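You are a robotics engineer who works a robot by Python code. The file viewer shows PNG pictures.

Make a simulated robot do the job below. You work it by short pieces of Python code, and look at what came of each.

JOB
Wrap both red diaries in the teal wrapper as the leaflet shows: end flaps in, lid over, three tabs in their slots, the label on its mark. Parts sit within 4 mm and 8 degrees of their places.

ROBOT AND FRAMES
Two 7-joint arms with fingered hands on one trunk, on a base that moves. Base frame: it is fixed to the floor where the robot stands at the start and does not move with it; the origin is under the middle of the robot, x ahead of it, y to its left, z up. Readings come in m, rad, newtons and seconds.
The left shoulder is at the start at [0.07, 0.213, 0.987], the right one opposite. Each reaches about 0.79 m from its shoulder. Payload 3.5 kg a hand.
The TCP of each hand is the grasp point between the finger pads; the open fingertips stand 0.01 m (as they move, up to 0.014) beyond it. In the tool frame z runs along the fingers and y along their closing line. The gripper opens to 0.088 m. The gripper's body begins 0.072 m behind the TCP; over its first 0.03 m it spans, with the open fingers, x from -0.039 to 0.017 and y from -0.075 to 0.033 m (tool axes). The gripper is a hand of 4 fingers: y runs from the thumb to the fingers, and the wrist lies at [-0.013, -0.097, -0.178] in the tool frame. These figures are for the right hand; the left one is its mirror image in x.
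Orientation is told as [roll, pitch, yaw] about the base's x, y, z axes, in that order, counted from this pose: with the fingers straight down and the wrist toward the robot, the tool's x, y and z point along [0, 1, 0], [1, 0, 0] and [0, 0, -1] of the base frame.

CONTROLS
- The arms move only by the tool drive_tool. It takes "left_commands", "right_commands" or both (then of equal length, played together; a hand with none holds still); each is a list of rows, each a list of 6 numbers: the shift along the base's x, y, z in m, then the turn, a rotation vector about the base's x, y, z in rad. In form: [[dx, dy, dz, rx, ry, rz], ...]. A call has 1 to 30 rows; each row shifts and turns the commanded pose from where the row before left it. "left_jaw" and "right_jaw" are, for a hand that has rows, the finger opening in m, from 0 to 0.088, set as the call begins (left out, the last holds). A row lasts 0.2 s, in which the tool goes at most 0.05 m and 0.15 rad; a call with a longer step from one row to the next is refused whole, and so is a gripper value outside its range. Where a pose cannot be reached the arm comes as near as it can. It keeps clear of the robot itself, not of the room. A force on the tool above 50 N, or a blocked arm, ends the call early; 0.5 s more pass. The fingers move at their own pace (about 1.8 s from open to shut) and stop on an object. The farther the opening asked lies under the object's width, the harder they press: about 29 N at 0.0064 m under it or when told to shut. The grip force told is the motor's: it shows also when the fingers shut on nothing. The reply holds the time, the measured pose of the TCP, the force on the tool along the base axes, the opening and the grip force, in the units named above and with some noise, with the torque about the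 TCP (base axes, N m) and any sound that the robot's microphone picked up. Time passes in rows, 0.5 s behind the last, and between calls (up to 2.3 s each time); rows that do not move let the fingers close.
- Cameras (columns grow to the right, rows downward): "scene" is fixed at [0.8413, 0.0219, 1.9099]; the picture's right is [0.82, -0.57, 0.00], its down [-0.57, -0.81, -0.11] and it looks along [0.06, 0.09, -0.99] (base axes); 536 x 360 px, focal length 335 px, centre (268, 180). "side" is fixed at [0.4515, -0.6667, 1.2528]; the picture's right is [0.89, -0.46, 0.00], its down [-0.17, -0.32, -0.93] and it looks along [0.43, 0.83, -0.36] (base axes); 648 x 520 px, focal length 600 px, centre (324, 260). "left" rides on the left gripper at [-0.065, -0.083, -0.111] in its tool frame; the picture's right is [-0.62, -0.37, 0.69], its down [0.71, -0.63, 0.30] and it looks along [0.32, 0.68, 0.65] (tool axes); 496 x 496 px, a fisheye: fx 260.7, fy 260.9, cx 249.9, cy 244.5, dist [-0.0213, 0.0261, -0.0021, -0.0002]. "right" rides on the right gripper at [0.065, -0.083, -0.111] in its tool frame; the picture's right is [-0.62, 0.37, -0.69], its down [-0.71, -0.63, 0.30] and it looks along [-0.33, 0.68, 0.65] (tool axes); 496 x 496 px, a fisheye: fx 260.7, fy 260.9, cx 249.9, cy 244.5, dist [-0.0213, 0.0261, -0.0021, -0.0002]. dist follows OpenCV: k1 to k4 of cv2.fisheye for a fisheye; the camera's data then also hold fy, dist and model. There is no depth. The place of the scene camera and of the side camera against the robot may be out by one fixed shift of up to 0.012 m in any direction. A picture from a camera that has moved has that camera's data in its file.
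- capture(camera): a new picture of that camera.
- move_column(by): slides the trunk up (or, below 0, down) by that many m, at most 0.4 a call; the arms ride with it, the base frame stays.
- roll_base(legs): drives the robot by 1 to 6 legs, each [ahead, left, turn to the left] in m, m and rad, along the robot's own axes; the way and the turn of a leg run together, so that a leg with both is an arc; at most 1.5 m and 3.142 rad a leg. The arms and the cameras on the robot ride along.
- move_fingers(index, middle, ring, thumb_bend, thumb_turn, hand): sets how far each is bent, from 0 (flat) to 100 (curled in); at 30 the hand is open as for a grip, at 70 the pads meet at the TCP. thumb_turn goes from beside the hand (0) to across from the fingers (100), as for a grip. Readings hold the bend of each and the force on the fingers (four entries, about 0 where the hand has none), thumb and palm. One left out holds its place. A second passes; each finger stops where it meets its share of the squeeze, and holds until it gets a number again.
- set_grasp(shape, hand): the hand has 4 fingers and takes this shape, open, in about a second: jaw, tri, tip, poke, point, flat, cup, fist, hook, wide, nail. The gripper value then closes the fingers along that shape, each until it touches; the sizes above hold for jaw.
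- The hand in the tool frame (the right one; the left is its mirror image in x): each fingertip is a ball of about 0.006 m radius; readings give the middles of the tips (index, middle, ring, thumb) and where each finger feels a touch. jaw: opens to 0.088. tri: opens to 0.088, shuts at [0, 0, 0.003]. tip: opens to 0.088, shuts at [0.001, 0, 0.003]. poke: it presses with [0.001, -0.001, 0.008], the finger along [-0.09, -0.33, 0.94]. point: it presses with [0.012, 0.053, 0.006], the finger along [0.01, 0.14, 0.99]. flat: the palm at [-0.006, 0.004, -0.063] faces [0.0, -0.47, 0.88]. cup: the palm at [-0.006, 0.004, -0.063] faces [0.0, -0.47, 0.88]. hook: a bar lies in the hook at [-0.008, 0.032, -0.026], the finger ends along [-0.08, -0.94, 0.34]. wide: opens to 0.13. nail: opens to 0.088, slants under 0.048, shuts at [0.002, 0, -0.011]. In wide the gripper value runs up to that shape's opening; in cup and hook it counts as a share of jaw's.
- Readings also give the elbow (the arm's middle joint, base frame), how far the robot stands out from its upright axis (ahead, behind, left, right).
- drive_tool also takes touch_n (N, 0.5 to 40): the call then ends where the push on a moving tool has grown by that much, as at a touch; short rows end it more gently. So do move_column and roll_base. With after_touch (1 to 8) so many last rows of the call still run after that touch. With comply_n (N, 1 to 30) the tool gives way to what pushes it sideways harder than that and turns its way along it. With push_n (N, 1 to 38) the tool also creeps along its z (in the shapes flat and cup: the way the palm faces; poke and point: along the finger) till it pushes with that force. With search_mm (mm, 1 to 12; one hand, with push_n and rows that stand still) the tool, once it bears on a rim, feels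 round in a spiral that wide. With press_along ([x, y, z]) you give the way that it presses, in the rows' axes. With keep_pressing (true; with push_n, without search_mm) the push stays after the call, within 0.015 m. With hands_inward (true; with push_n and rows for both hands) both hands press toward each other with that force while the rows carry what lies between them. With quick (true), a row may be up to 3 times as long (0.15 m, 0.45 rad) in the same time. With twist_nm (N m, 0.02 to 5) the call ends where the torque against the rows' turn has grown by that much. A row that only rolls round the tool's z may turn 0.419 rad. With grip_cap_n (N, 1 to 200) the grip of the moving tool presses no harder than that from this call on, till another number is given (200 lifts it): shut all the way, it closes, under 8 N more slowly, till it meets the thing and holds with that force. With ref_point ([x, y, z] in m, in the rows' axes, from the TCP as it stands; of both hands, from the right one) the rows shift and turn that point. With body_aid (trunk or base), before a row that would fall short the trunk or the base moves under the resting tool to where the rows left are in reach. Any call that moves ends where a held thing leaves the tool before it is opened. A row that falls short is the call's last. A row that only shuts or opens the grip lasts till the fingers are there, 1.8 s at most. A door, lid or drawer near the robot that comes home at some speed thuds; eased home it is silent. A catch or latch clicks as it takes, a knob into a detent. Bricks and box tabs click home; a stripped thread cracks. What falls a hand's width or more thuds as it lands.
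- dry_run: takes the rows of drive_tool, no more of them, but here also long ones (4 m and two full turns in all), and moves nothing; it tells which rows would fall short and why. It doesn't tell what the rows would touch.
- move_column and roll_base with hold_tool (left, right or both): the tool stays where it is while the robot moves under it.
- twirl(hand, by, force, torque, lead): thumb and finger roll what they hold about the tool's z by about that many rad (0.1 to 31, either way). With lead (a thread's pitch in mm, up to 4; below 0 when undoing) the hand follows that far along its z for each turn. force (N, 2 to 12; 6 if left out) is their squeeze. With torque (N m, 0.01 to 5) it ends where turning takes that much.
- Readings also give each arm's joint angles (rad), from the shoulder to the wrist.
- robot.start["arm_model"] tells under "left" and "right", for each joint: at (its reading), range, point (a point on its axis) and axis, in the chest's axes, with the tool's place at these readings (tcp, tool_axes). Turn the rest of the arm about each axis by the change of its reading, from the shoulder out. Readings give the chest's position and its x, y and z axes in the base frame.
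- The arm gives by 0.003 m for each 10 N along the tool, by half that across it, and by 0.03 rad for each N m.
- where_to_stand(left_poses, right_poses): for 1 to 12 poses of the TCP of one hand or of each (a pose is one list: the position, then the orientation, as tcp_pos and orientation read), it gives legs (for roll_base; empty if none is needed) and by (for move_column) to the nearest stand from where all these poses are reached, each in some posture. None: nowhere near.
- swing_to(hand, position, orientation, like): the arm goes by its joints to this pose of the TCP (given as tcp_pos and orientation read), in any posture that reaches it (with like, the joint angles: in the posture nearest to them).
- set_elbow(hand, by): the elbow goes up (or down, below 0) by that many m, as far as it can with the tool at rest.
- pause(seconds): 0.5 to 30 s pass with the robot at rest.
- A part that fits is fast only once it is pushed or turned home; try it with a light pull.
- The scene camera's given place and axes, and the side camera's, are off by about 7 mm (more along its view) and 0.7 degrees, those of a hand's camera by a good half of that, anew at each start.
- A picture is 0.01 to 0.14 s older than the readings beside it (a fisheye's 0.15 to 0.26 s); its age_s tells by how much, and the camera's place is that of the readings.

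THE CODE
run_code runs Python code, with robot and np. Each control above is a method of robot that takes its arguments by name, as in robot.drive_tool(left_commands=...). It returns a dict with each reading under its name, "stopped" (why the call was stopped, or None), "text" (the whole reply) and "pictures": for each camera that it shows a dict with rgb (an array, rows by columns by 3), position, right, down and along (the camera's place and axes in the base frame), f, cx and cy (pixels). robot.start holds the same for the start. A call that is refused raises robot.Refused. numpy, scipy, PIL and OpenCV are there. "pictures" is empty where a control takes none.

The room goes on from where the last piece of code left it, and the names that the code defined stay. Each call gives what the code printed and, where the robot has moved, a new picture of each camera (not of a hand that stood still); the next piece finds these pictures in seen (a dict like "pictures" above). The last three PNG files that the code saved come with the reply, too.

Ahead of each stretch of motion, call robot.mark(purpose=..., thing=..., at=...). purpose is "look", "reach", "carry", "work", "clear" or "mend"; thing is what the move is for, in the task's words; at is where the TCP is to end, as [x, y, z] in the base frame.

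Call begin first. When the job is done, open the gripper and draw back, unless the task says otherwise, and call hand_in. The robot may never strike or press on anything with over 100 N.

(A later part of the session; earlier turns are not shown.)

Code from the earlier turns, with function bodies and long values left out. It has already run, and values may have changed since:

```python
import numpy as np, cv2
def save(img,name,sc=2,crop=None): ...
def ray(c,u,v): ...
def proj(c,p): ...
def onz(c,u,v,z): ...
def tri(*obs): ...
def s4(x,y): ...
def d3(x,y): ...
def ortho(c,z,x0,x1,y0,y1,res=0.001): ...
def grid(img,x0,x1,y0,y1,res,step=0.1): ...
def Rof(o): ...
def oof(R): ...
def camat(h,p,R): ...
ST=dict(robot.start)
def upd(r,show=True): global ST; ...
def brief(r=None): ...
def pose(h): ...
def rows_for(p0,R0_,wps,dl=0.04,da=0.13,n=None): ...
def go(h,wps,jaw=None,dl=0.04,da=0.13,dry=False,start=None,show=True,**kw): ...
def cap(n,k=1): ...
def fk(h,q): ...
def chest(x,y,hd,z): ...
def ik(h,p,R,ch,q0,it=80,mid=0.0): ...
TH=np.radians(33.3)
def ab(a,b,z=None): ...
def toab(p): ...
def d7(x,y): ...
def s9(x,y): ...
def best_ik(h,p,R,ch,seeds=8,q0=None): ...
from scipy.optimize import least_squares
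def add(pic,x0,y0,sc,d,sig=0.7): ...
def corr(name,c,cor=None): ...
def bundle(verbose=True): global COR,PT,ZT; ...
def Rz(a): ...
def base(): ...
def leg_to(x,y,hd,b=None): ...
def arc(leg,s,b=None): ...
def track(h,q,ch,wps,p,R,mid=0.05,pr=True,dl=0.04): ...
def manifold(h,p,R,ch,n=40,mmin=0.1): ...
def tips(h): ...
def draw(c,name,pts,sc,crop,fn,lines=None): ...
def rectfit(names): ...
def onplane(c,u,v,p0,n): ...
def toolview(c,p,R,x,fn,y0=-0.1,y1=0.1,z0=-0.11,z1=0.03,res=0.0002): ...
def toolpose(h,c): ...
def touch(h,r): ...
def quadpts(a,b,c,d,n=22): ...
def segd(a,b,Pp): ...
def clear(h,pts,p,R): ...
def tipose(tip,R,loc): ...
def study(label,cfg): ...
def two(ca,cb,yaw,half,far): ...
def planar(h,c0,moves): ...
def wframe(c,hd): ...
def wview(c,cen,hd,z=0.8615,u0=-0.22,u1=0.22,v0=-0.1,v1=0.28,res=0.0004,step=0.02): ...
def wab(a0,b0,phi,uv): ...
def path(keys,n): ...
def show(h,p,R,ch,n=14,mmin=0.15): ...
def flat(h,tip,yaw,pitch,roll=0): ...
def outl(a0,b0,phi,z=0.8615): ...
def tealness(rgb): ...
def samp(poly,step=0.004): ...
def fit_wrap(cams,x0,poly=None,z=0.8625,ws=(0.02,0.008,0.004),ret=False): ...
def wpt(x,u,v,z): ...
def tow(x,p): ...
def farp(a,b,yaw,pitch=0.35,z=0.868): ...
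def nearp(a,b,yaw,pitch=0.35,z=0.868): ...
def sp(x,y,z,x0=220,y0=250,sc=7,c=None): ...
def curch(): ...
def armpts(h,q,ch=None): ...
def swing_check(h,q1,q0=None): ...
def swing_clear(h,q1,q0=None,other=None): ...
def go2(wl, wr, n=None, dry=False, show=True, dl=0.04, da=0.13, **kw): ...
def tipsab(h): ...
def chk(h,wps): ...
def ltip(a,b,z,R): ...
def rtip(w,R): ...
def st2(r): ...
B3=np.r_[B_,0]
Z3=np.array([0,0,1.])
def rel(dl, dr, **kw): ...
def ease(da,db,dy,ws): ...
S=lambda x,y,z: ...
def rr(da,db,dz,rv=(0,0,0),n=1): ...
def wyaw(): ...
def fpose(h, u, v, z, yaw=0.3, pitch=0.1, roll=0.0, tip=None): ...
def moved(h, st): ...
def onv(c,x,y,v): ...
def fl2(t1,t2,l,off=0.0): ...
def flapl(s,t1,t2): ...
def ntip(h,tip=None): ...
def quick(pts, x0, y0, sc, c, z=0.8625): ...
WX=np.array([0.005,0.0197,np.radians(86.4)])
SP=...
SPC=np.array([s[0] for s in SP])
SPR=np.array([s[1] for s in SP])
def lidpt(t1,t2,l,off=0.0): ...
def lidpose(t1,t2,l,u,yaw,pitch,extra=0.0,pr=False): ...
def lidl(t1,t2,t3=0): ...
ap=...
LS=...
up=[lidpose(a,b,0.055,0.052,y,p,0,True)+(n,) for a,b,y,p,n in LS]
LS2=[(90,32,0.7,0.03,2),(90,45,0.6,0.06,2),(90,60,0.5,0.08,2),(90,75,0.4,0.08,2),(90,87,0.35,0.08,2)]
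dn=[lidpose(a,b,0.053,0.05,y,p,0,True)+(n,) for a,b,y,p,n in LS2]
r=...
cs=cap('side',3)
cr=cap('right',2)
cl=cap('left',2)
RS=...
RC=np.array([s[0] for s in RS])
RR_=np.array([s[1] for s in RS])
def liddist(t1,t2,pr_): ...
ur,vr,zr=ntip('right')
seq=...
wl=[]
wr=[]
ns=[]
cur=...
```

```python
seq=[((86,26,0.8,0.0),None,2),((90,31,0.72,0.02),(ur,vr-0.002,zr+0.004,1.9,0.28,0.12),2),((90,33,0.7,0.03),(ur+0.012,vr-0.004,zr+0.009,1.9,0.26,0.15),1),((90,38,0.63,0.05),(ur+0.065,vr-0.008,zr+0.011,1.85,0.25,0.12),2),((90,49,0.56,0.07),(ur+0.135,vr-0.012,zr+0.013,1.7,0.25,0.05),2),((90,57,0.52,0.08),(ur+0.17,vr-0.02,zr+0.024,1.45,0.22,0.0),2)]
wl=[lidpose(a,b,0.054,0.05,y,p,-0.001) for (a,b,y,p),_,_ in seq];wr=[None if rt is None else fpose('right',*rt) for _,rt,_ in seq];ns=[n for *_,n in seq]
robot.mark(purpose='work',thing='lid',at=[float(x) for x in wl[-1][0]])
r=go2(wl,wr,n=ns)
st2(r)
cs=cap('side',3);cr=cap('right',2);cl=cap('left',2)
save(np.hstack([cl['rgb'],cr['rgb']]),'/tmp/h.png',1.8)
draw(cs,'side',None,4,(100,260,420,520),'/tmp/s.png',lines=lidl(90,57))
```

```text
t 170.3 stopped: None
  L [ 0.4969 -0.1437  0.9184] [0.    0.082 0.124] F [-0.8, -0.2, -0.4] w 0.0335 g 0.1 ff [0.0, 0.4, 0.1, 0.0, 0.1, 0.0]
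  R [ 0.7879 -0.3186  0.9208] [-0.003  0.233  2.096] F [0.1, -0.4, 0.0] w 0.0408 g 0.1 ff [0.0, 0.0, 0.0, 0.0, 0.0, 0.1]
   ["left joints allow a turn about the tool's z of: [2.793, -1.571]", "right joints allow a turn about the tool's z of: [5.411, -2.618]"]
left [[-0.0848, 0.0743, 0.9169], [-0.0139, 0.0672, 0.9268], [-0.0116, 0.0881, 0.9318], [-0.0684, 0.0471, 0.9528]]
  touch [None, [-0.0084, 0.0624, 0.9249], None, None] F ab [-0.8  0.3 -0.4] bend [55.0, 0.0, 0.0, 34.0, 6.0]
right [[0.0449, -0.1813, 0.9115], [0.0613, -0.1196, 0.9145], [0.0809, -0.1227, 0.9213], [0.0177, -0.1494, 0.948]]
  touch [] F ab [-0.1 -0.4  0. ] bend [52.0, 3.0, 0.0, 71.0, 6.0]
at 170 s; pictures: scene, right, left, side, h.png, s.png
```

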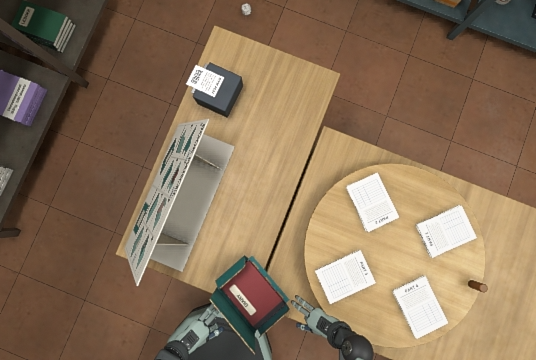

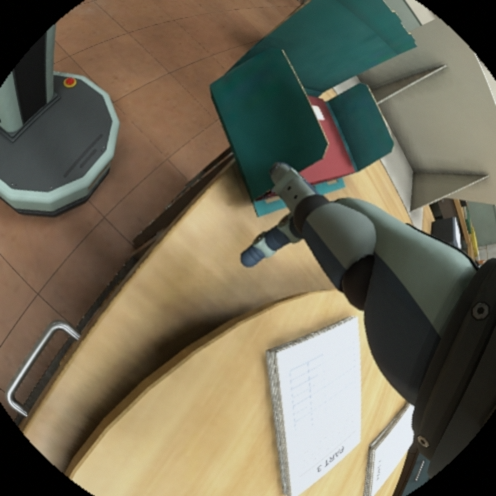

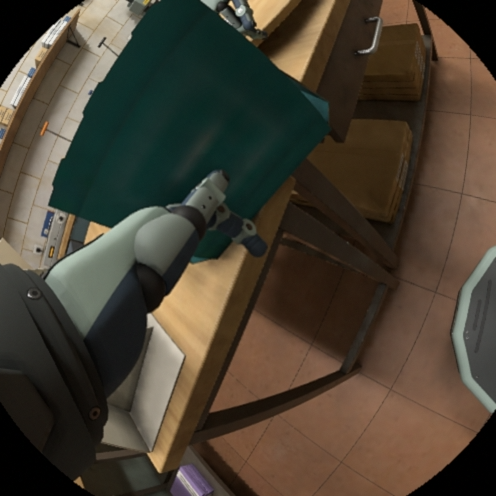

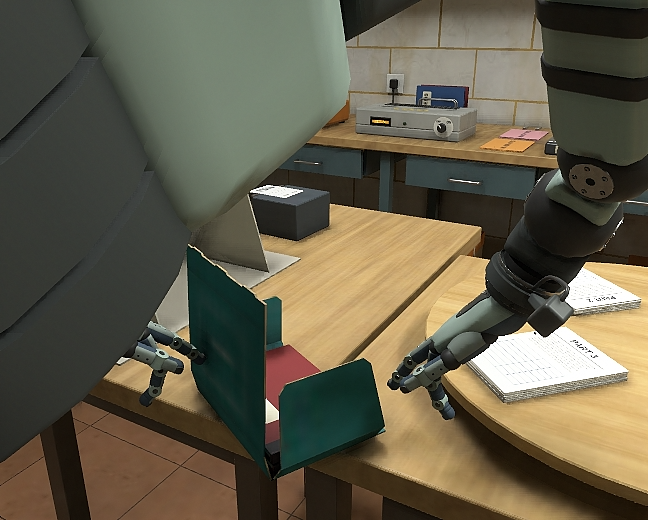

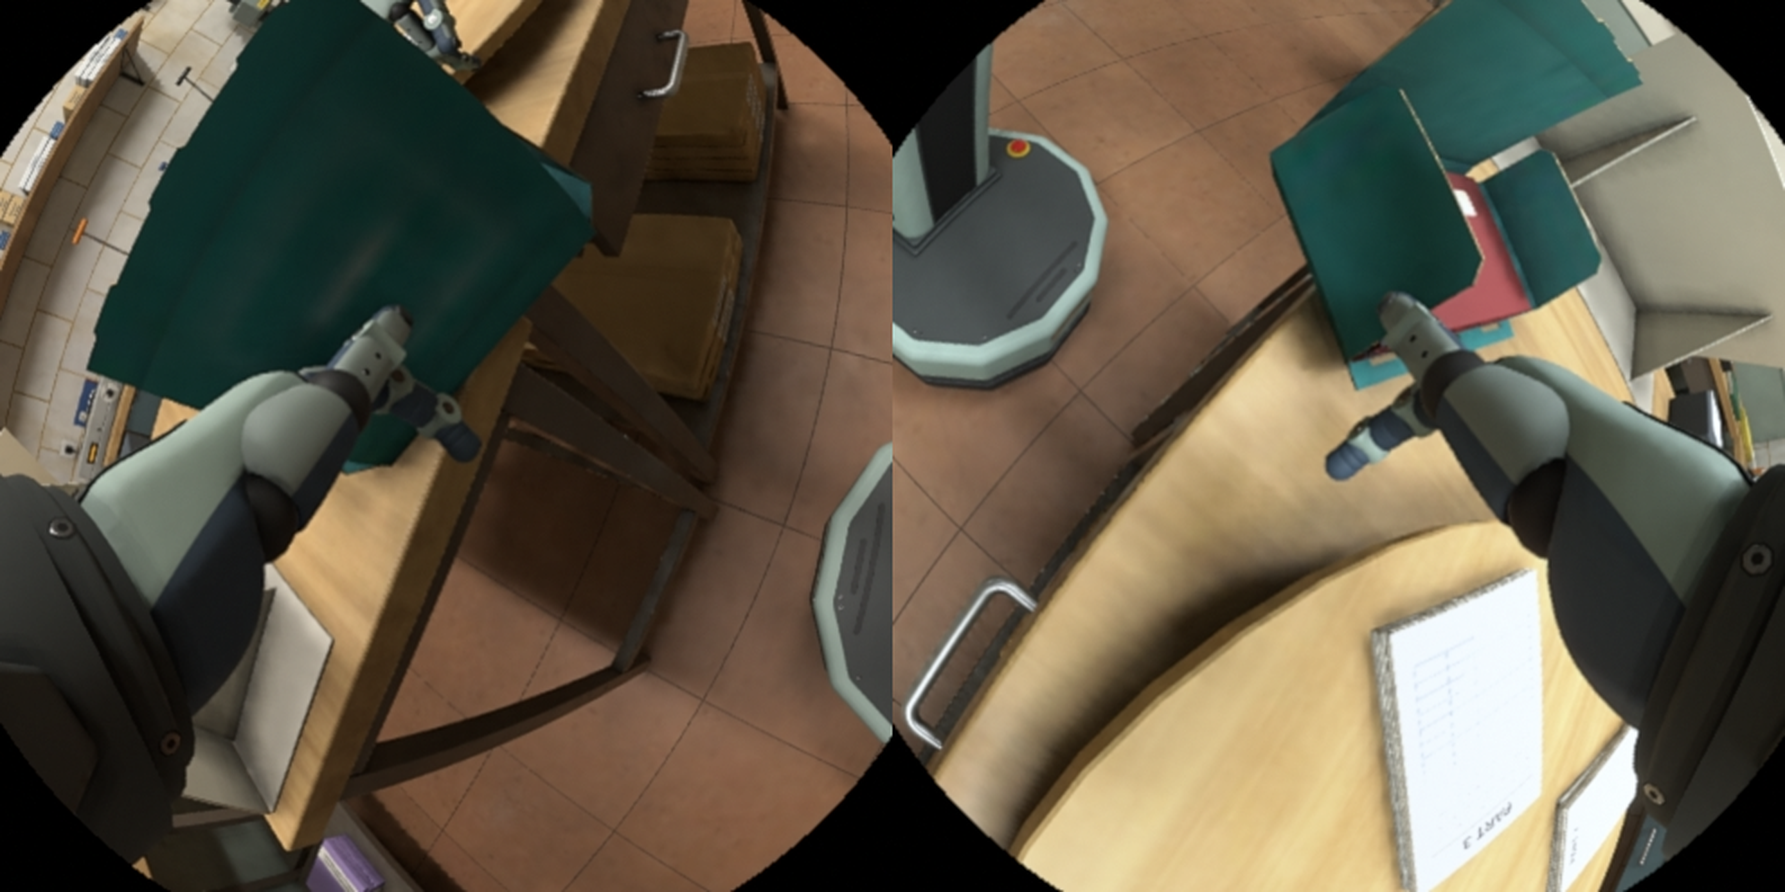

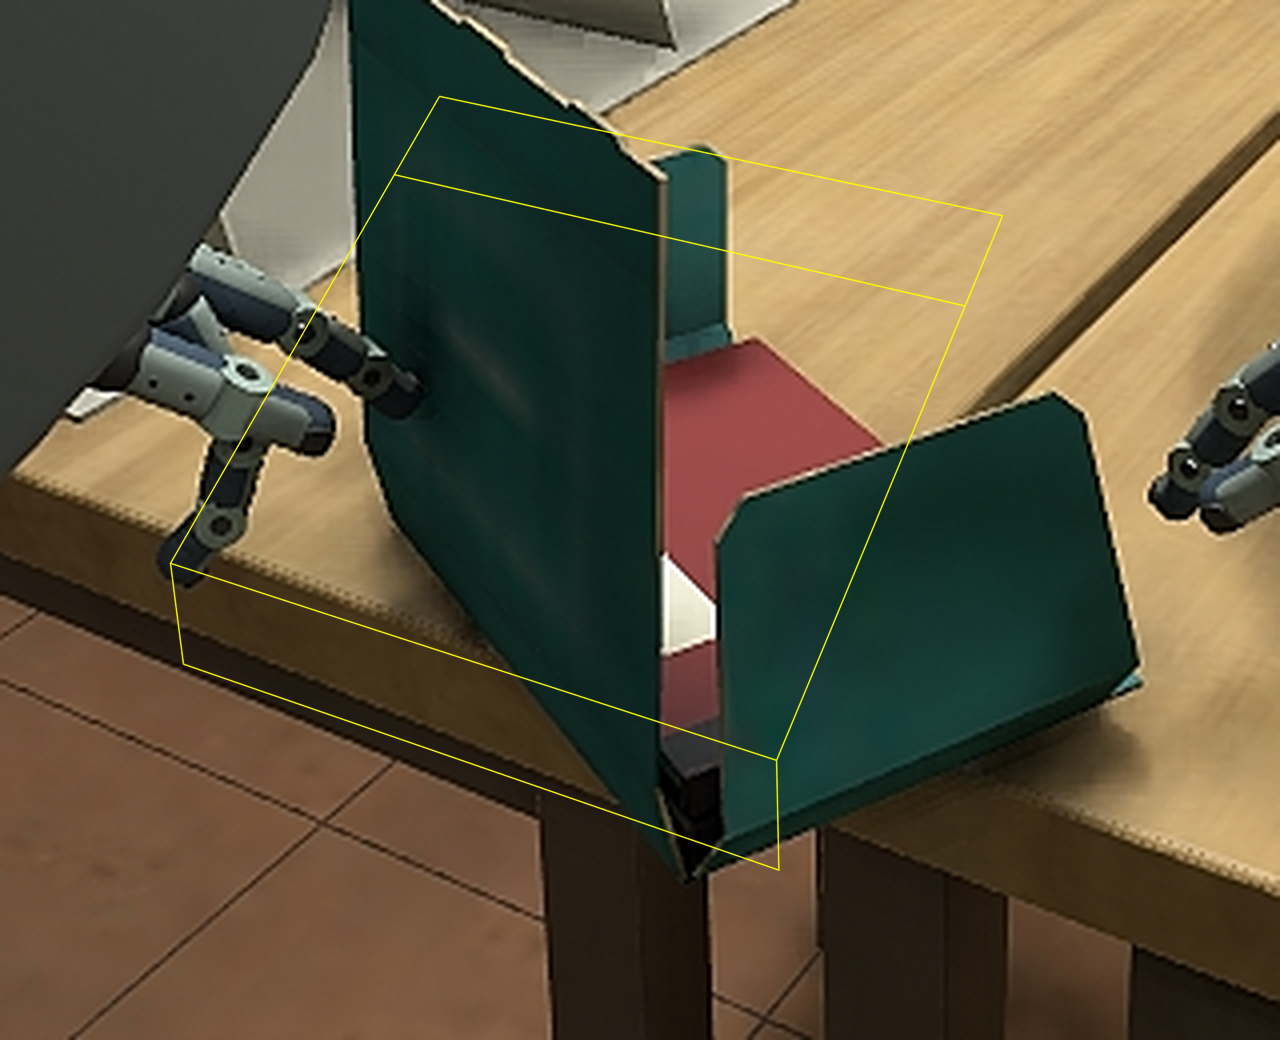

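```python
cc=cap('scene',3);dc=corr('side',cs)
def model(x,ang):
    a0,b0,phi=x;r1,r2,l1,l2,t1,t2,t3=ang;P={}
    W=lambda u,v,z: wpt(x,u,v,z)
    for s,n,(f1,f2) in((1,'R',(r1,r2)),(-1,'L',(l1,l2))):
        a=fl2(f1,0,0);b=fl2(f1,f2,0.067);c=fl2(f1,f2,0.074)
        P[n+'h1n']=W(s*0.088,0.0595,0.862);P[n+'h1f']=W(s*0.088,-0.058,0.862);P[n+'cor']=W(s*0.088,-0.072,0.862)
        P[n+'h2n']=W(s*a[0],0.059,a[1]);P[n+'h2f']=W(s*a[0],-0.058,a[1])
        P[n+'bn']=W(s*b[0],0.05,b[1]);P[n+'bf']=W(s*b[0],-0.05,b[1]);P[n+'cn']=W(s*c[0],0.042,c[1]);P[n+'cf']=W(s*c[0],-0.042,c[1])
        h2=lidpt(t1,t2,0);h3=lidpt(t1,t2,0.1215);t=np.radians(t1+t2+t3);e=h3+0.0275*np.array([np.cos(t),np.sin(t)])
        P[n+'H2']=W(s*0.088,*h2);P[n+'H3']=W(s*0.088,*h3);P[n+'E']=W(s*0.088,*e)
    return P
def mlines(P):
    L=[]
    for n in 'RL':
        L+=[[P[n+k] for k in('h1n','h2n','bn','cn','cf','bf','h2f','h1f','cor')],[P[n+'h2n'],P[n+'h2f']],[P[n+k] for k in('h1n','H2','H3','E')]]
    return L+[[P['R'+k],P['L'+k]] for k in('H2','H3','E','cor','h1n')]
def mfit(obs,x0,ang0,free=range(7)):
    free=list(free)
    def f(y):
        ang=np.array(ang0,float);ang[free]=y[3:];P=model(y[:3],ang);e=[]
        for c,k,px in obs: e+=list(proj(c,P[k])-px)
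        return np.r_[e,0.02*(y[3:]-np.array(ang0)[free])]
    s=least_squares(f,np.r_[x0,np.array(ang0)[free]],x_scale=[.001,.001,.01]+[1]*len(free));ang=np.array(ang0,float);ang[free]=s.x[3:]
    print('pose',s.x[:2].round(4),np.degrees(s.x[2]).round(1),'ang',ang.round(0),'res',np.abs(s.fun[:2*len(obs)]).max().round(1));return s.x[:3],ang
sx=lambda x,y,x0=100,y0=260,sc=4: np.array([x0+x/sc-.5,y0+y/sc-.5])
obs=[(dc,'Rh1n',sx(690,882)),(dc,'Rcor',sx(1142,685)),(dc,'Rh2f',sx(1139,663)),(dc,'Rh2n',sx(724,838)),(dc,'Rcf',sx(1054,392)),(dc,'Rbf',sx(1086,414)),(dc,'Rcn',sx(745,494)),(dc,'Rbn',sx(716,543)),(dc,'RE',sx(664,180)),(dc,'RH2',sx(657,795)),(dc,'LH2',sx(365,442)),(dc,'Lh1n',sx(394,522)),(dc,'Lcf',sx(706,146)),(dc,'Lbf',sx(728,160)),(dc,'Lh2f',sx(727,320)),(dc,'LE',np.array([188,245.]))]
WX,ANG=mfit(obs,[0.03,0.0,np.radians(118)],[55,50,55,50,65,30,0])
draw(cs,'side',None,4,(100,230,420,500),'/tmp/s.png',lines=mlines(model(WX,ANG)))
draw(cc,'scene',None,7,(160,235,320,360),'/tmp/c.png',lines=mlines(model(WX,ANG)))
print(ntip('left'),ntip('right'))
```

```text
pose [ 0.0307 -0.0069] 117.7 ang [ 58.  45.  53.  53.  75.  22. -21.] res 1.4
[-0.0456  0.0747  0.9266] [ 0.0827 -0.0796  0.9155]
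at 170 s; pictures: s.png, c.png
```

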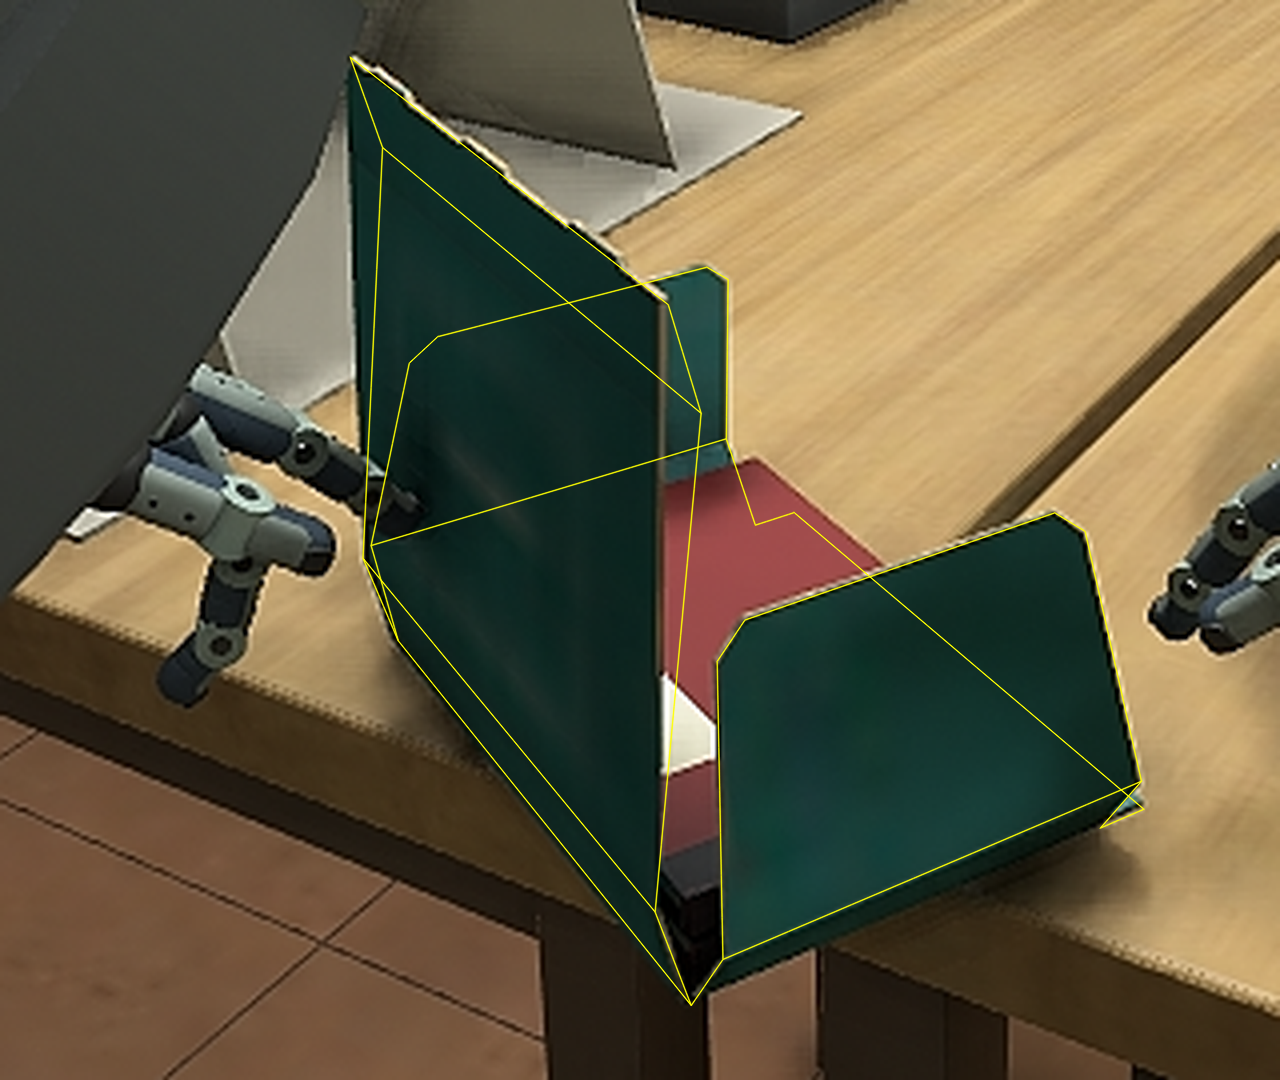

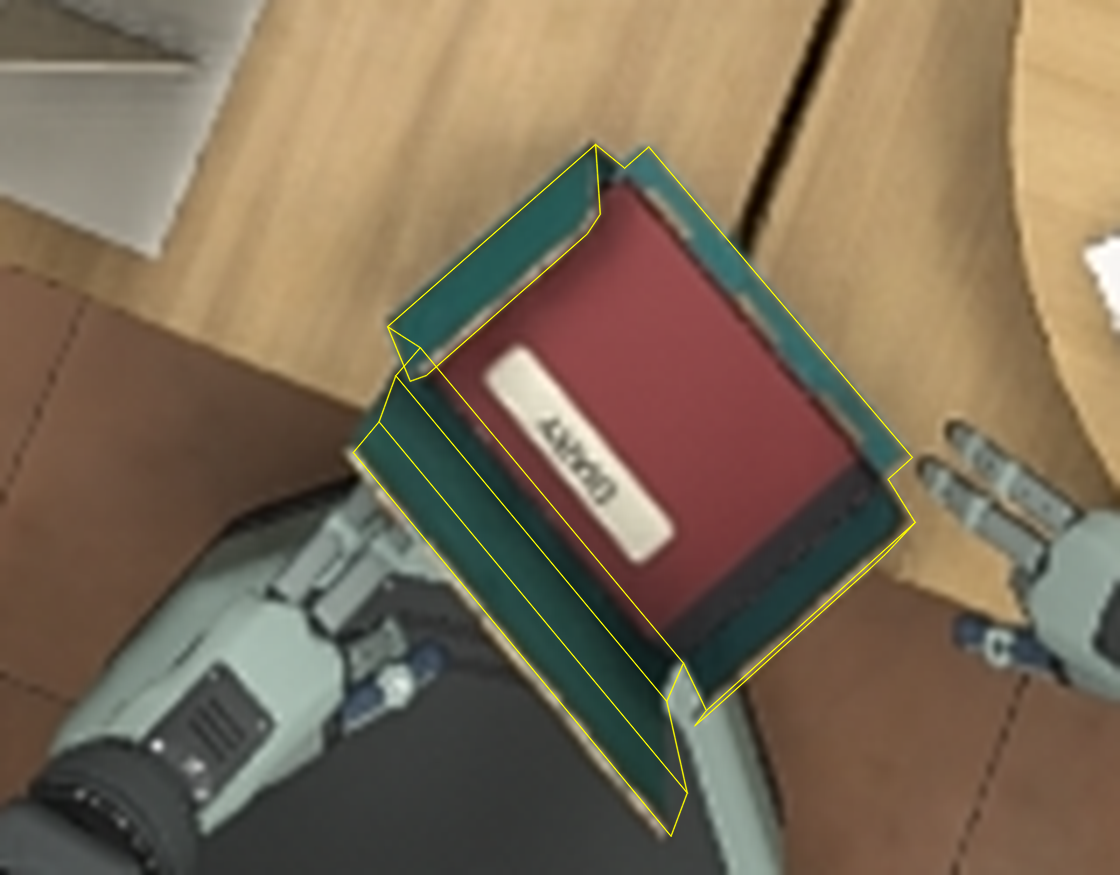

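```python
WXnow=WX.copy()
LSPH=np.array([[-x,y,z] for x,y,z in RC]+[(-0.012,0.025,0.0),(-0.008,0.042,-0.012),(-0.006,0.05,-0.035)]);LR_=np.r_[RR_,0.008,0.009,0.010]
def liddist2(t1,t2,pr_,C,Rad):
    p,R=pr_;W=p+C@R.T;UV=np.array([np.r_[tow(WX,w),w[2]] for w in W]);t=np.radians(t1+t2)
    h2=lidpt(t1,t2,0);d=np.array([np.cos(t),np.sin(t)]);s=np.clip((UV[:,1:]-h2)@d,0,0.152)
    q=np.c_[np.clip(UV[:,0],-0.088,0.088),h2+s[:,None]*d];D=np.linalg.norm(UV-q,axis=1)-Rad
    return D.min(),D.argmin()
def armclr(h,pr_,ch,q0):
    q,e,pts=ik(h,pr_[0],pr_[1],ch,q0,40,0);return clear(h,pts,*pr_),e,q
q0=np.array(ST['left_joint angles']);ch=curch()
for W in [(0.05,-0.013,102),(0.057,-0.015,95)]:
    WX=np.array([W[0],W[1],np.radians(W[2])]);print(W)
    for (t1,t2) in[(53,53),(75,58),(90,72),(90,88)]:
        u,z=fl2(t1,t2,0.045,0.008+(0.008 if t1==53 else 0));res=[]
        for yw in(0.3,0.5,0.7,0.9,1.1,1.3):
            for pt in(0.2,0.4,0.6):
                for ro in(0,0.25):
                    P=fpose('left',u,0.005,z,yw,pt,-ro);c,e,q=armclr('left',P,ch,q0)
                    d=min(liddist2(a,b,P,LSPH,LR_)[0] for a,b in((55,5),(68,12)))
                    if e<1e-3: res.append((round(min(c-0.015,d),3),yw,pt,ro,round(c,3),round(d,3)))
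        print('  ',(t1,t2),sorted(res)[::-1][:4])
WX=WXnow.copy()
p,R=fpose('left',0.05,0,0.9,0.5,0.3,0.25);print('roll + :',tow(WX,p+R@np.array([0.013,-0.097,-0.178])));p,R=fpose('left',0.05,0,0.9,0.5,0.3,0);print('roll 0 :',tow(WX,p+R@np.array([0.013,-0.097,-0.178])))
```

```text
(0.05, -0.013, 102)
   (53, 53) [(np.float64(0.034), 1.3, 0.6, 0, np.float64(0.06), np.float64(0.034)), (np.float64(0.033), 1.3, 0.6, 0.25, np.float64(0.061), np.float64(0.033)), (np.float64(0.028), 1.1, 0.6, 0, np.float64(0.063), np.float64(0.028)), (np.float64(0.023), 1.1, 0.6, 0.25, np.float64(0.069), np.float64(0.023))]
   (75, 58) [(np.float64(0.02), 1.3, 0.6, 0, np.float64(0.093), np.float64(0.02)), (np.float64(0.018), 1.3, 0.4, 0, np.float64(0.044), np.float64(0.018)), (np.float64(0.018), 1.1, 0.6, 0, np.float64(0.094), np.float64(0.018)), (np.float64(0.016), 0.9, 0.6, 0, np.float64(0.096), np.float64(0.016))]
   (90, 72) [(np.float64(0.017), 1.3, 0.6, 0, np.float64(0.106), np.float64(0.017)), (np.float64(0.015), 1.1, 0.6, 0, np.float64(0.107), np.float64(0.015)), (np.float64(0.013), 1.3, 0.4, 0, np.float64(0.057), np.float64(0.013)), (np.float64(0.011), 0.9, 0.6, 0, np.float64(0.11), np.float64(0.011))]
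   (90, 88) [(np.float64(0.015), 1.3, 0.6, 0, np.float64(0.105), np.float64(0.015)), (np.float64(0.013), 1.1, 0.6, 0, np.float64(0.106), np.float64(0.013)), (np.float64(0.011), 1.3, 0.4, 0, np.float64(0.057), np.float64(0.011)), (np.float64(0.009), 0.9, 0.6, 0, np.float64(0.11), np.float64(0.009))]
(0.057, -0.015, 95)
   (53, 53) [(np.float64(0.034), 1.3, 0.6, 0, np.float64(0.063), np.float64(0.034)), (np.float64(0.033), 1.3, 0.6, 0.25, np.float64(0.066), np.float64(0.033)), (np.float64(0.028), 1.1, 0.6, 0, np.float64(0.065), np.float64(0.028)), (np.float64(0.023), 1.1, 0.6, 0.25, np.float64(0.077), np.float64(0.023))]
   (75, 58) [(np.float64(0.02), 1.3, 0.6, 0, np.float64(0.095), np.float64(0.02)), (np.float64(0.018), 1.3, 0.4, 0, np.float64(0.046), np.float64(0.018)), (np.float64(0.018), 1.1, 0.6, 0, np.float64(0.096), np.float64(0.018)), (np.float64(0.016), 0.9, 0.6, 0, np.float64(0.1), np.float64(0.016))]
   (90, 72) [(np.float64(0.017), 1.3, 0.6, 0, np.float64(0.107), np.float64(0.017)), (np.float64(0.015), 1.1, 0.6, 0, np.float64(0.11), np.float64(0.015)), (np.float64(0.013), 1.3, 0.4, 0, np.float64(0.059), np.float64(0.013)), (np.float64(0.011), 0.9, 0.6, 0, np.float64(0.114), np.float64(0.011))]
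   (90, 88) [(np.float64(0.015), 1.3, 0.6, 0, np.float64(0.107), np.float64(0.015)), (np.float64(0.013), 1.1, 0.6, 0, np.float64(0.11), np.float64(0.013)), (np.float64(0.011), 1.3, 0.4, 0, np.float64(0.06), np.float64(0.011)), (np.float64(0.009), 0.9, 0.6, 0, np.float64(0.114), np.float64(0.009))]
roll + : [-0.1516  0.0938]
roll 0 : [-0.1155  0.1114]
at 170 s; pictures: none, as the robot has not moved
```

```python
WX=WXnow.copy();WT=np.array([0.061,-0.017,np.radians(101)])
wl=[fpose('left',0.035,0.118,0.92,0.0,0.05),fpose('left',-0.038,0.112,0.878,0.0,-0.03),fpose('left',-0.04,0.076,0.875,0.0,-0.05)]
for s in (0.5,1.0):
    WX=WXnow+(WT-WXnow)*s;wl.append(fpose('left',-0.04,0.071,0.875,0.12*s,-0.05))
WX=WT.copy();rp=fpose('right',0.147,-0.02,0.93,1.5,0.05)
pr,Rr=pose('right')
wr=[(pr-0.025*B3+0.012*Z3,Rr),rp,None,None,None]
WX=WXnow.copy()
chk('left',wl);chk('right',wr[:2])
rd=go2(wl,wr,n=[2,3,2,3,3],dry=True)
if 'every row is in reach' in rd['text']:
    robot.mark(purpose='mend',thing='teal wrapper',at=[float(x) for x in wl[-1][0]])
    r=go2(wl,wr,n=[2,3,2,3,3])
    st2(r)
    cs=cap('side',3);cc=cap('scene',3)
    draw(cs,'side',None,4,(130,200,450,480),'/tmp/s.png',lines=mlines(model(WT,[58,45,53,53,80,15,0])))
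    draw(cc,'scene',None,7,(170,225,330,350),'/tmp/c.png',lines=mlines(model(WT,[58,45,53,53,80,15,0])))
```

```text
now clr 0.152
 err 0.0000 [ 1.96  0.29  0.66  2.3   0.39  0.69 -0.62] clr 0.178 elbow [-0.198  0.336  1.327] wrist [-0.212  0.165  1.091]
 err 0.0001 [ 1.72  0.03  0.72  2.21  0.49  0.98 -0.42] clr 0.164 elbow [-0.165  0.261  1.261] wrist [-0.253  0.103  1.035]
 err 0.0000 [ 1.71 -0.    0.74  2.09  0.45  0.9  -0.48] clr 0.161 elbow [-0.164  0.252  1.258] wrist [-0.225  0.086  1.028]
 err 0.0001 [ 1.66 -0.08  0.85  1.97  0.68  0.86 -0.28] clr 0.155 elbow [-0.162  0.226  1.246] wrist [-0.211  0.052  1.028]
 err 0.0001 [ 1.61 -0.16  0.93  1.84  0.84  0.82 -0.14] clr 0.154 elbow [-0.163  0.201  1.234] wrist [-0.199  0.02   1.028]
now clr 0.379
 err 0.0000 [ 2.12  0.44 -0.14  1.5  -0.37 -0.62 -1.58] clr 0.406 elbow [-0.128 -0.283  1.353] wrist [ 0.058 -0.285  1.128]
 err 0.0000 [ 2.15  0.65 -0.17  1.62 -0.45 -0.49 -1.58] clr 0.437 elbow [-0.151 -0.342  1.343] wrist [ 0.01  -0.337  1.101]
13 every row is in reach
left fingertips at the last pose, as now bent (base frame): [[0.589, -0.259, 0.857], [0.645, -0.216, 0.876], [0.633, -0.2, 0.879], [0.615, -0.269, 0.897]]
right fingertips at the last pose, as now bent (base frame): [[0.775, -0.347, 0.914], [0.769, -0.285, 0.928], [0.789, -0.282, 0.934], [0.74, -0.334, 0.955]]
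t 173.9 stopped: None
  L [ 0.5635 -0.2493  0.8554] [-0.006 -0.046  0.273] F [-0.8, -0.5, -0.6] w 0.0335 g 0.9 ff [0.0, 1.1, 0.1, 0.0, 0.0, 0.0]
  R [ 0.7881 -0.3703  0.9181] [0.001 0.046 1.89 ] F [0.1, 1.4, -0.7] w 0.0408 g 0.0 ff [0.0, 0.0, 0.1, 0.0, 0.0, 0.0]
   ["left joints allow a turn about the tool's z of: [2.443, -0.524]", "right joints allow a turn about the tool's z of: [5.061, -2.618]"]
left [[-0.0835, -0.0482, 0.857], [-0.0144, -0.0429, 0.8745], [-0.0153, -0.0229, 0.8792], [-0.0677, -0.071, 0.8961]]
  touch [None, [-0.0109, -0.0405, 0.8804], None, None] F ab [-0.9  0.  -0.6] bend [55.0, 1.0, 0.0, 34.0, 6.0]
right [[0.0222, -0.2231, 0.9136], [0.0505, -0.1676, 0.9281], [0.0687, -0.176, 0.9343], [0.0004, -0.1934, 0.9552]]
  touch [] F ab [ 0.9  1.1 -0.7] bend [52.0, 3.0, 0.0, 71.0, 6.0]
at 174 s; pictures: scene, right, left, side, s.png, c.png
```

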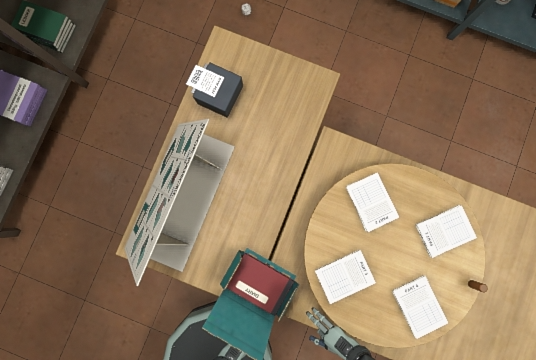

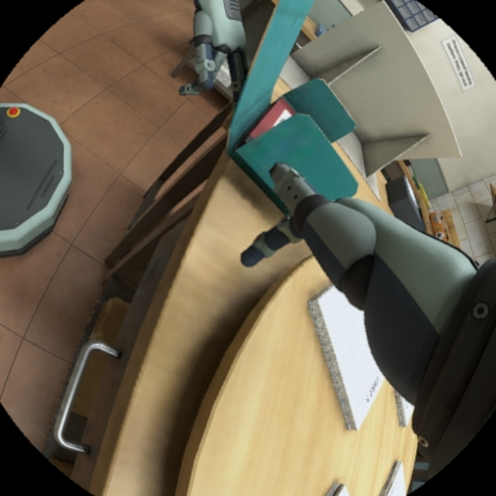

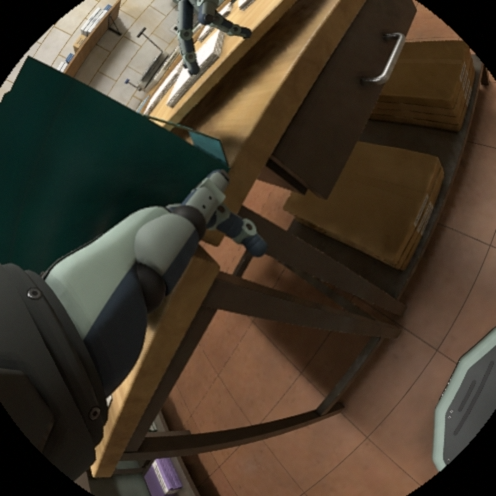

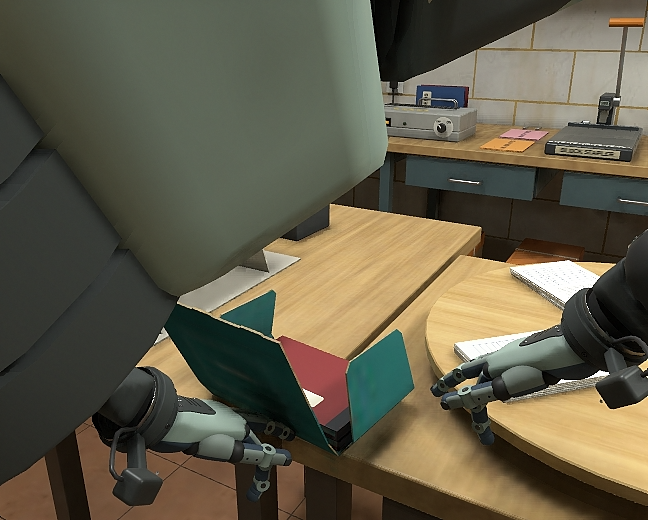

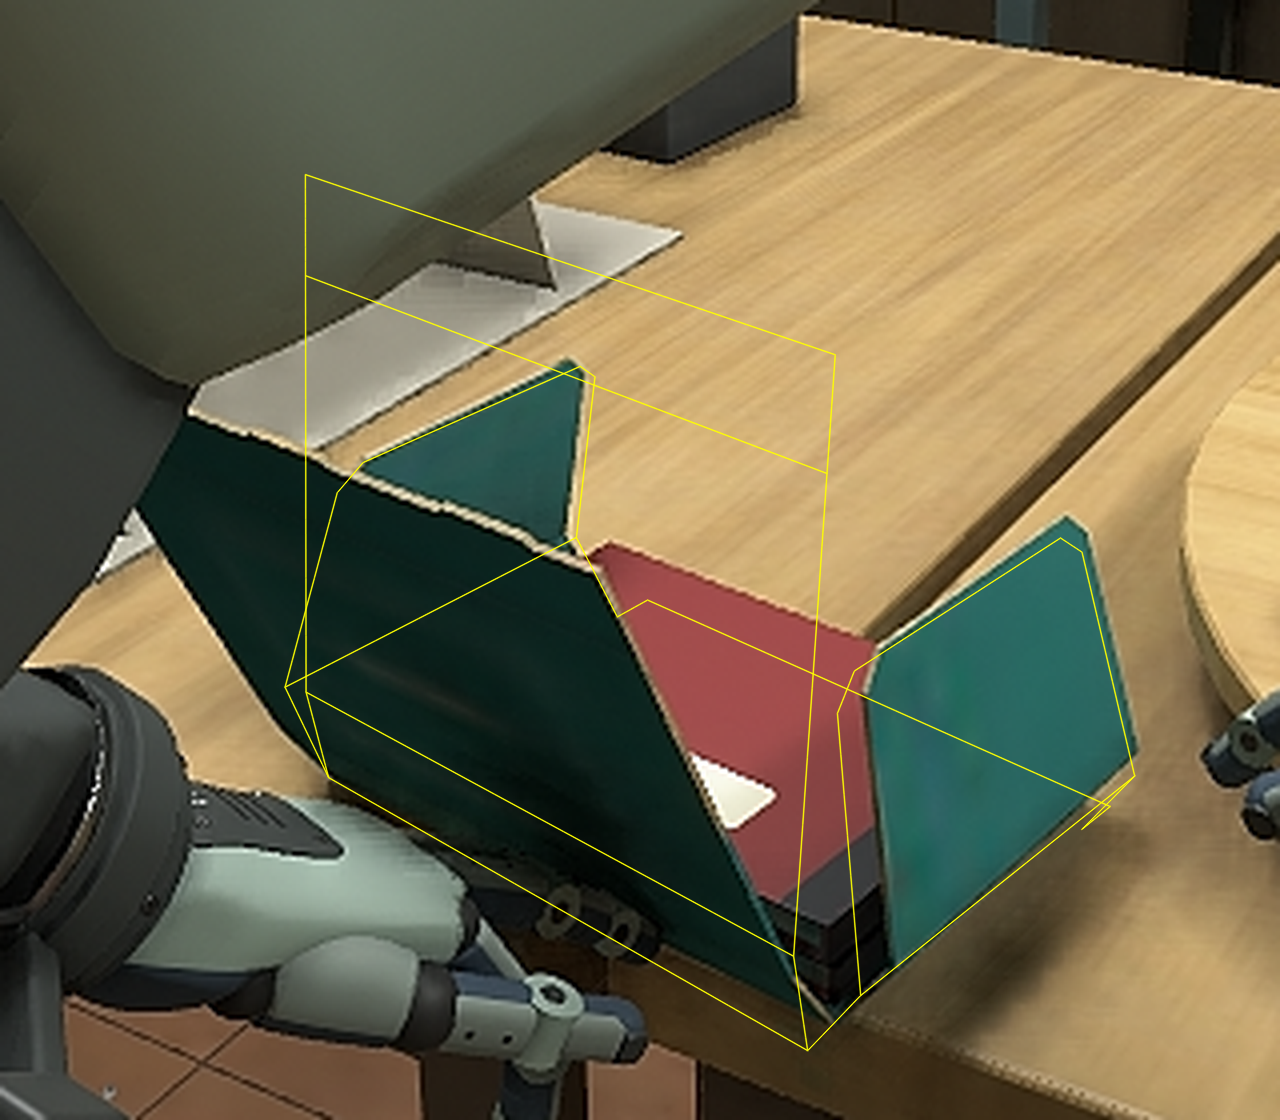

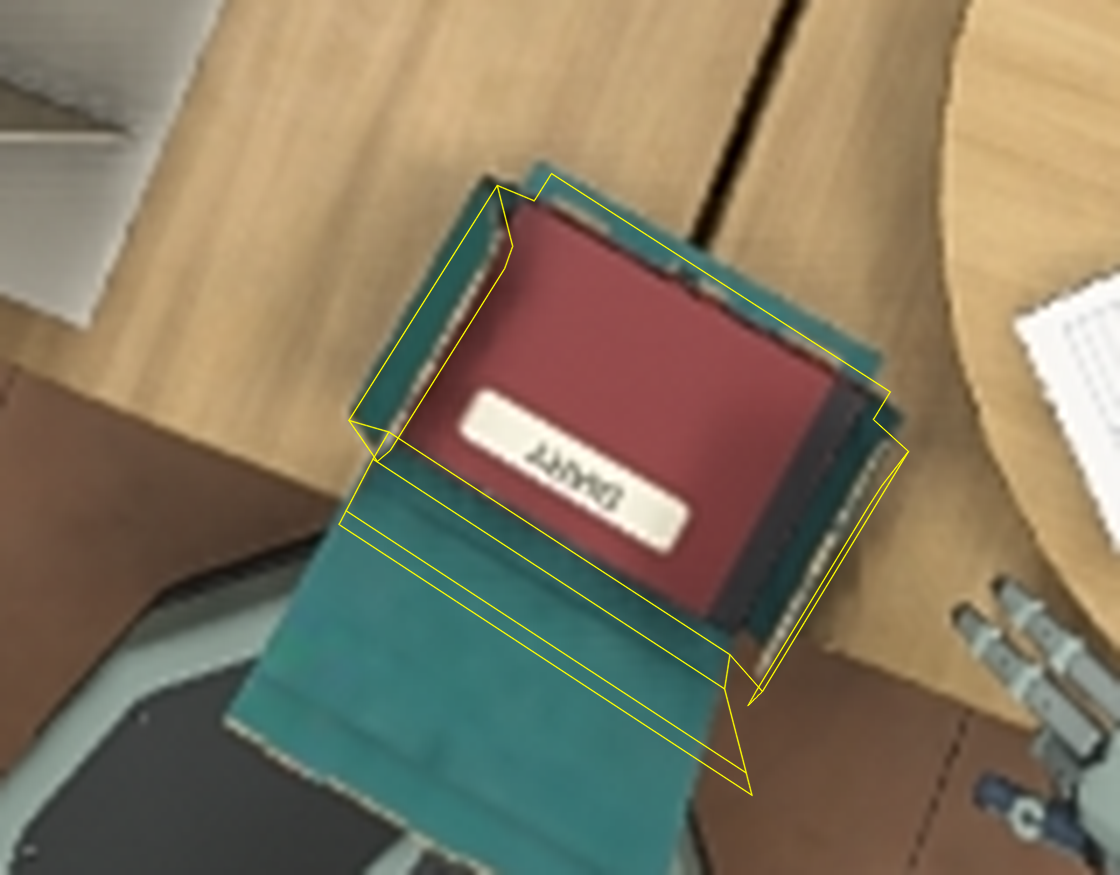

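```python
dc=corr('side',cs);sc_=corr('scene',cc)
s1=lambda x,y: sx(x,y,130,200,4);s2=lambda x,y: sx(x,y,170,225,7)
obs=[(dc,'Rh1n',s1(834,1024)),(dc,'Rh2f',s1(1138,750)),(dc,'Rh2n',s1(893,968)),(dc,'Rcf',s1(1068,515)),(dc,'Rbf',s1(1089,534)),(dc,'Rcn',s1(877,648)),(dc,'Rbn',s1(864,692)),(dc,'RE',s1(598,571)),(dc,'Lh1n',s1(330,778)),(dc,'Lcf',s1(572,357)),(dc,'Lbf',s1(586,372)),(dc,'Lh2f',s1(571,532)),(dc,'LH2',s1(282,727))]
WX,ANG=mfit(obs,WT,[55,48,53,53,55,10,0],free=range(6))
mfit([(sc_,'Lcor',s2(541,160)),(sc_,'Rcor',s2(884,355)),(sc_,'LE',s2(224,719)),(sc_,'Lh2f',s2(487,176)),(sc_,'Rh2f',s2(905,418))],WX,ANG,free=[4])
draw(cs,'side',None,4,(130,200,450,480),'/tmp/s.png',lines=mlines(model(WX,ANG)))
print(ntip('left'),ntip('right'))
for st in [None,(-0.465,0.0,0.27),(-0.455,-0.01,0.25)]:
    if st: xy=ab(st[0],st[1]);ch=chest(xy[0],xy[1],TH+st[2],1.24)
    else: ch=curch()
    print(st)
    for h,P in [('right',fpose('right',-0.027,-0.033,0.893,1.9,-0.2)),('right',fpose('right',0.12,-0.05,0.9,1.9,-0.15)),('left',fpose('left',0.115,0.01,0.93,1.0,0.55)),('left',fpose('left',0.05,0.01,0.895,1.2,0.6)),('left',fpose('left',0.03,0.125,0.965,0.3,0.2)),('left',fpose('left',0.02,0.06,0.985,0.3,0.3))]:
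        c,e,q=armclr(h,P,ch,np.array(ST[h+'_joint angles']));print('  ',h,'clr %.3f err %.4f'%(c,e),q.round(2))
```

```text
pose [ 0.0676 -0.0156] 98.2 ang [59. 44. 54. 51. 55. 10.  0.] res 1.1
pose [ 0.0684 -0.0138] 98.1 ang [59. 44. 54. 51. 55. 10.  0.] res 0.6
[0.0389 0.0774 0.8749] [ 0.1508 -0.006   0.9295]
None
   right clr 0.267 err 0.0001 [ 1.31  0.35  0.68  0.44 -0.52 -1.19 -1.55]
   right clr 0.411 err 0.0001 [ 1.26  0.55  0.77  0.3  -0.39 -1.46 -1.8 ]
   left clr 0.049 err 0.0001 [ 1.97 -0.05  0.56  1.18  0.56 -0.71 -1.44]
   left clr 0.100 err 0.0000 [ 1.86 -0.26  0.5   0.99  0.53 -0.79 -1.52]
   left clr 0.191 err 0.0002 [ 1.99  0.21  1.09  2.22  0.91  0.33 -0.26]
   left clr 0.173 err 0.0001 [ 2.02  0.12  1.12  1.86  0.92 -0.01 -0.44]
(-0.465, 0.0, 0.27)
   right clr 0.267 err 0.0001 [ 1.53  0.56  0.38  0.95 -0.64 -0.87 -1.55]
   right clr 0.411 err 0.0000 [ 1.51  0.81  0.39  0.83 -0.67 -1.14 -1.67]
   left clr 0.049 err 0.0000 [ 1.97 -0.14  0.61  1.2   0.56 -0.69 -1.44]
   left clr 0.100 err 0.0000 [ 1.86 -0.36  0.55  1.    0.55 -0.77 -1.52]
   left clr 0.190 err 0.0001 [ 1.97  0.1   1.13  2.22  0.92  0.34 -0.25]
   left clr 0.172 err 0.0000 [ 2.    0.02  1.17  1.86  0.93  0.01 -0.43]
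(-0.455, -0.01, 0.25)
   right clr 0.267 err 0.0001 [ 1.56  0.52  0.36  1.01 -0.62 -0.82 -1.56]
   right clr 0.411 err 0.0001 [ 1.57  0.77  0.31  0.92 -0.68 -1.06 -1.67]
   left clr 0.049 err 0.0000 [ 2.   -0.07  0.62  1.3   0.56 -0.64 -1.43]
   left clr 0.099 err 0.0001 [ 1.91 -0.28  0.57  1.13  0.54 -0.7  -1.51]
   left clr 0.187 err 0.0002 [ 1.98  0.15  1.11  2.29  0.93  0.37 -0.21]
   left clr 0.170 err 0.0000 [ 2.01  0.08  1.16  1.94  0.93  0.03 -0.4 ]
at 174 s; pictures: s.png
```

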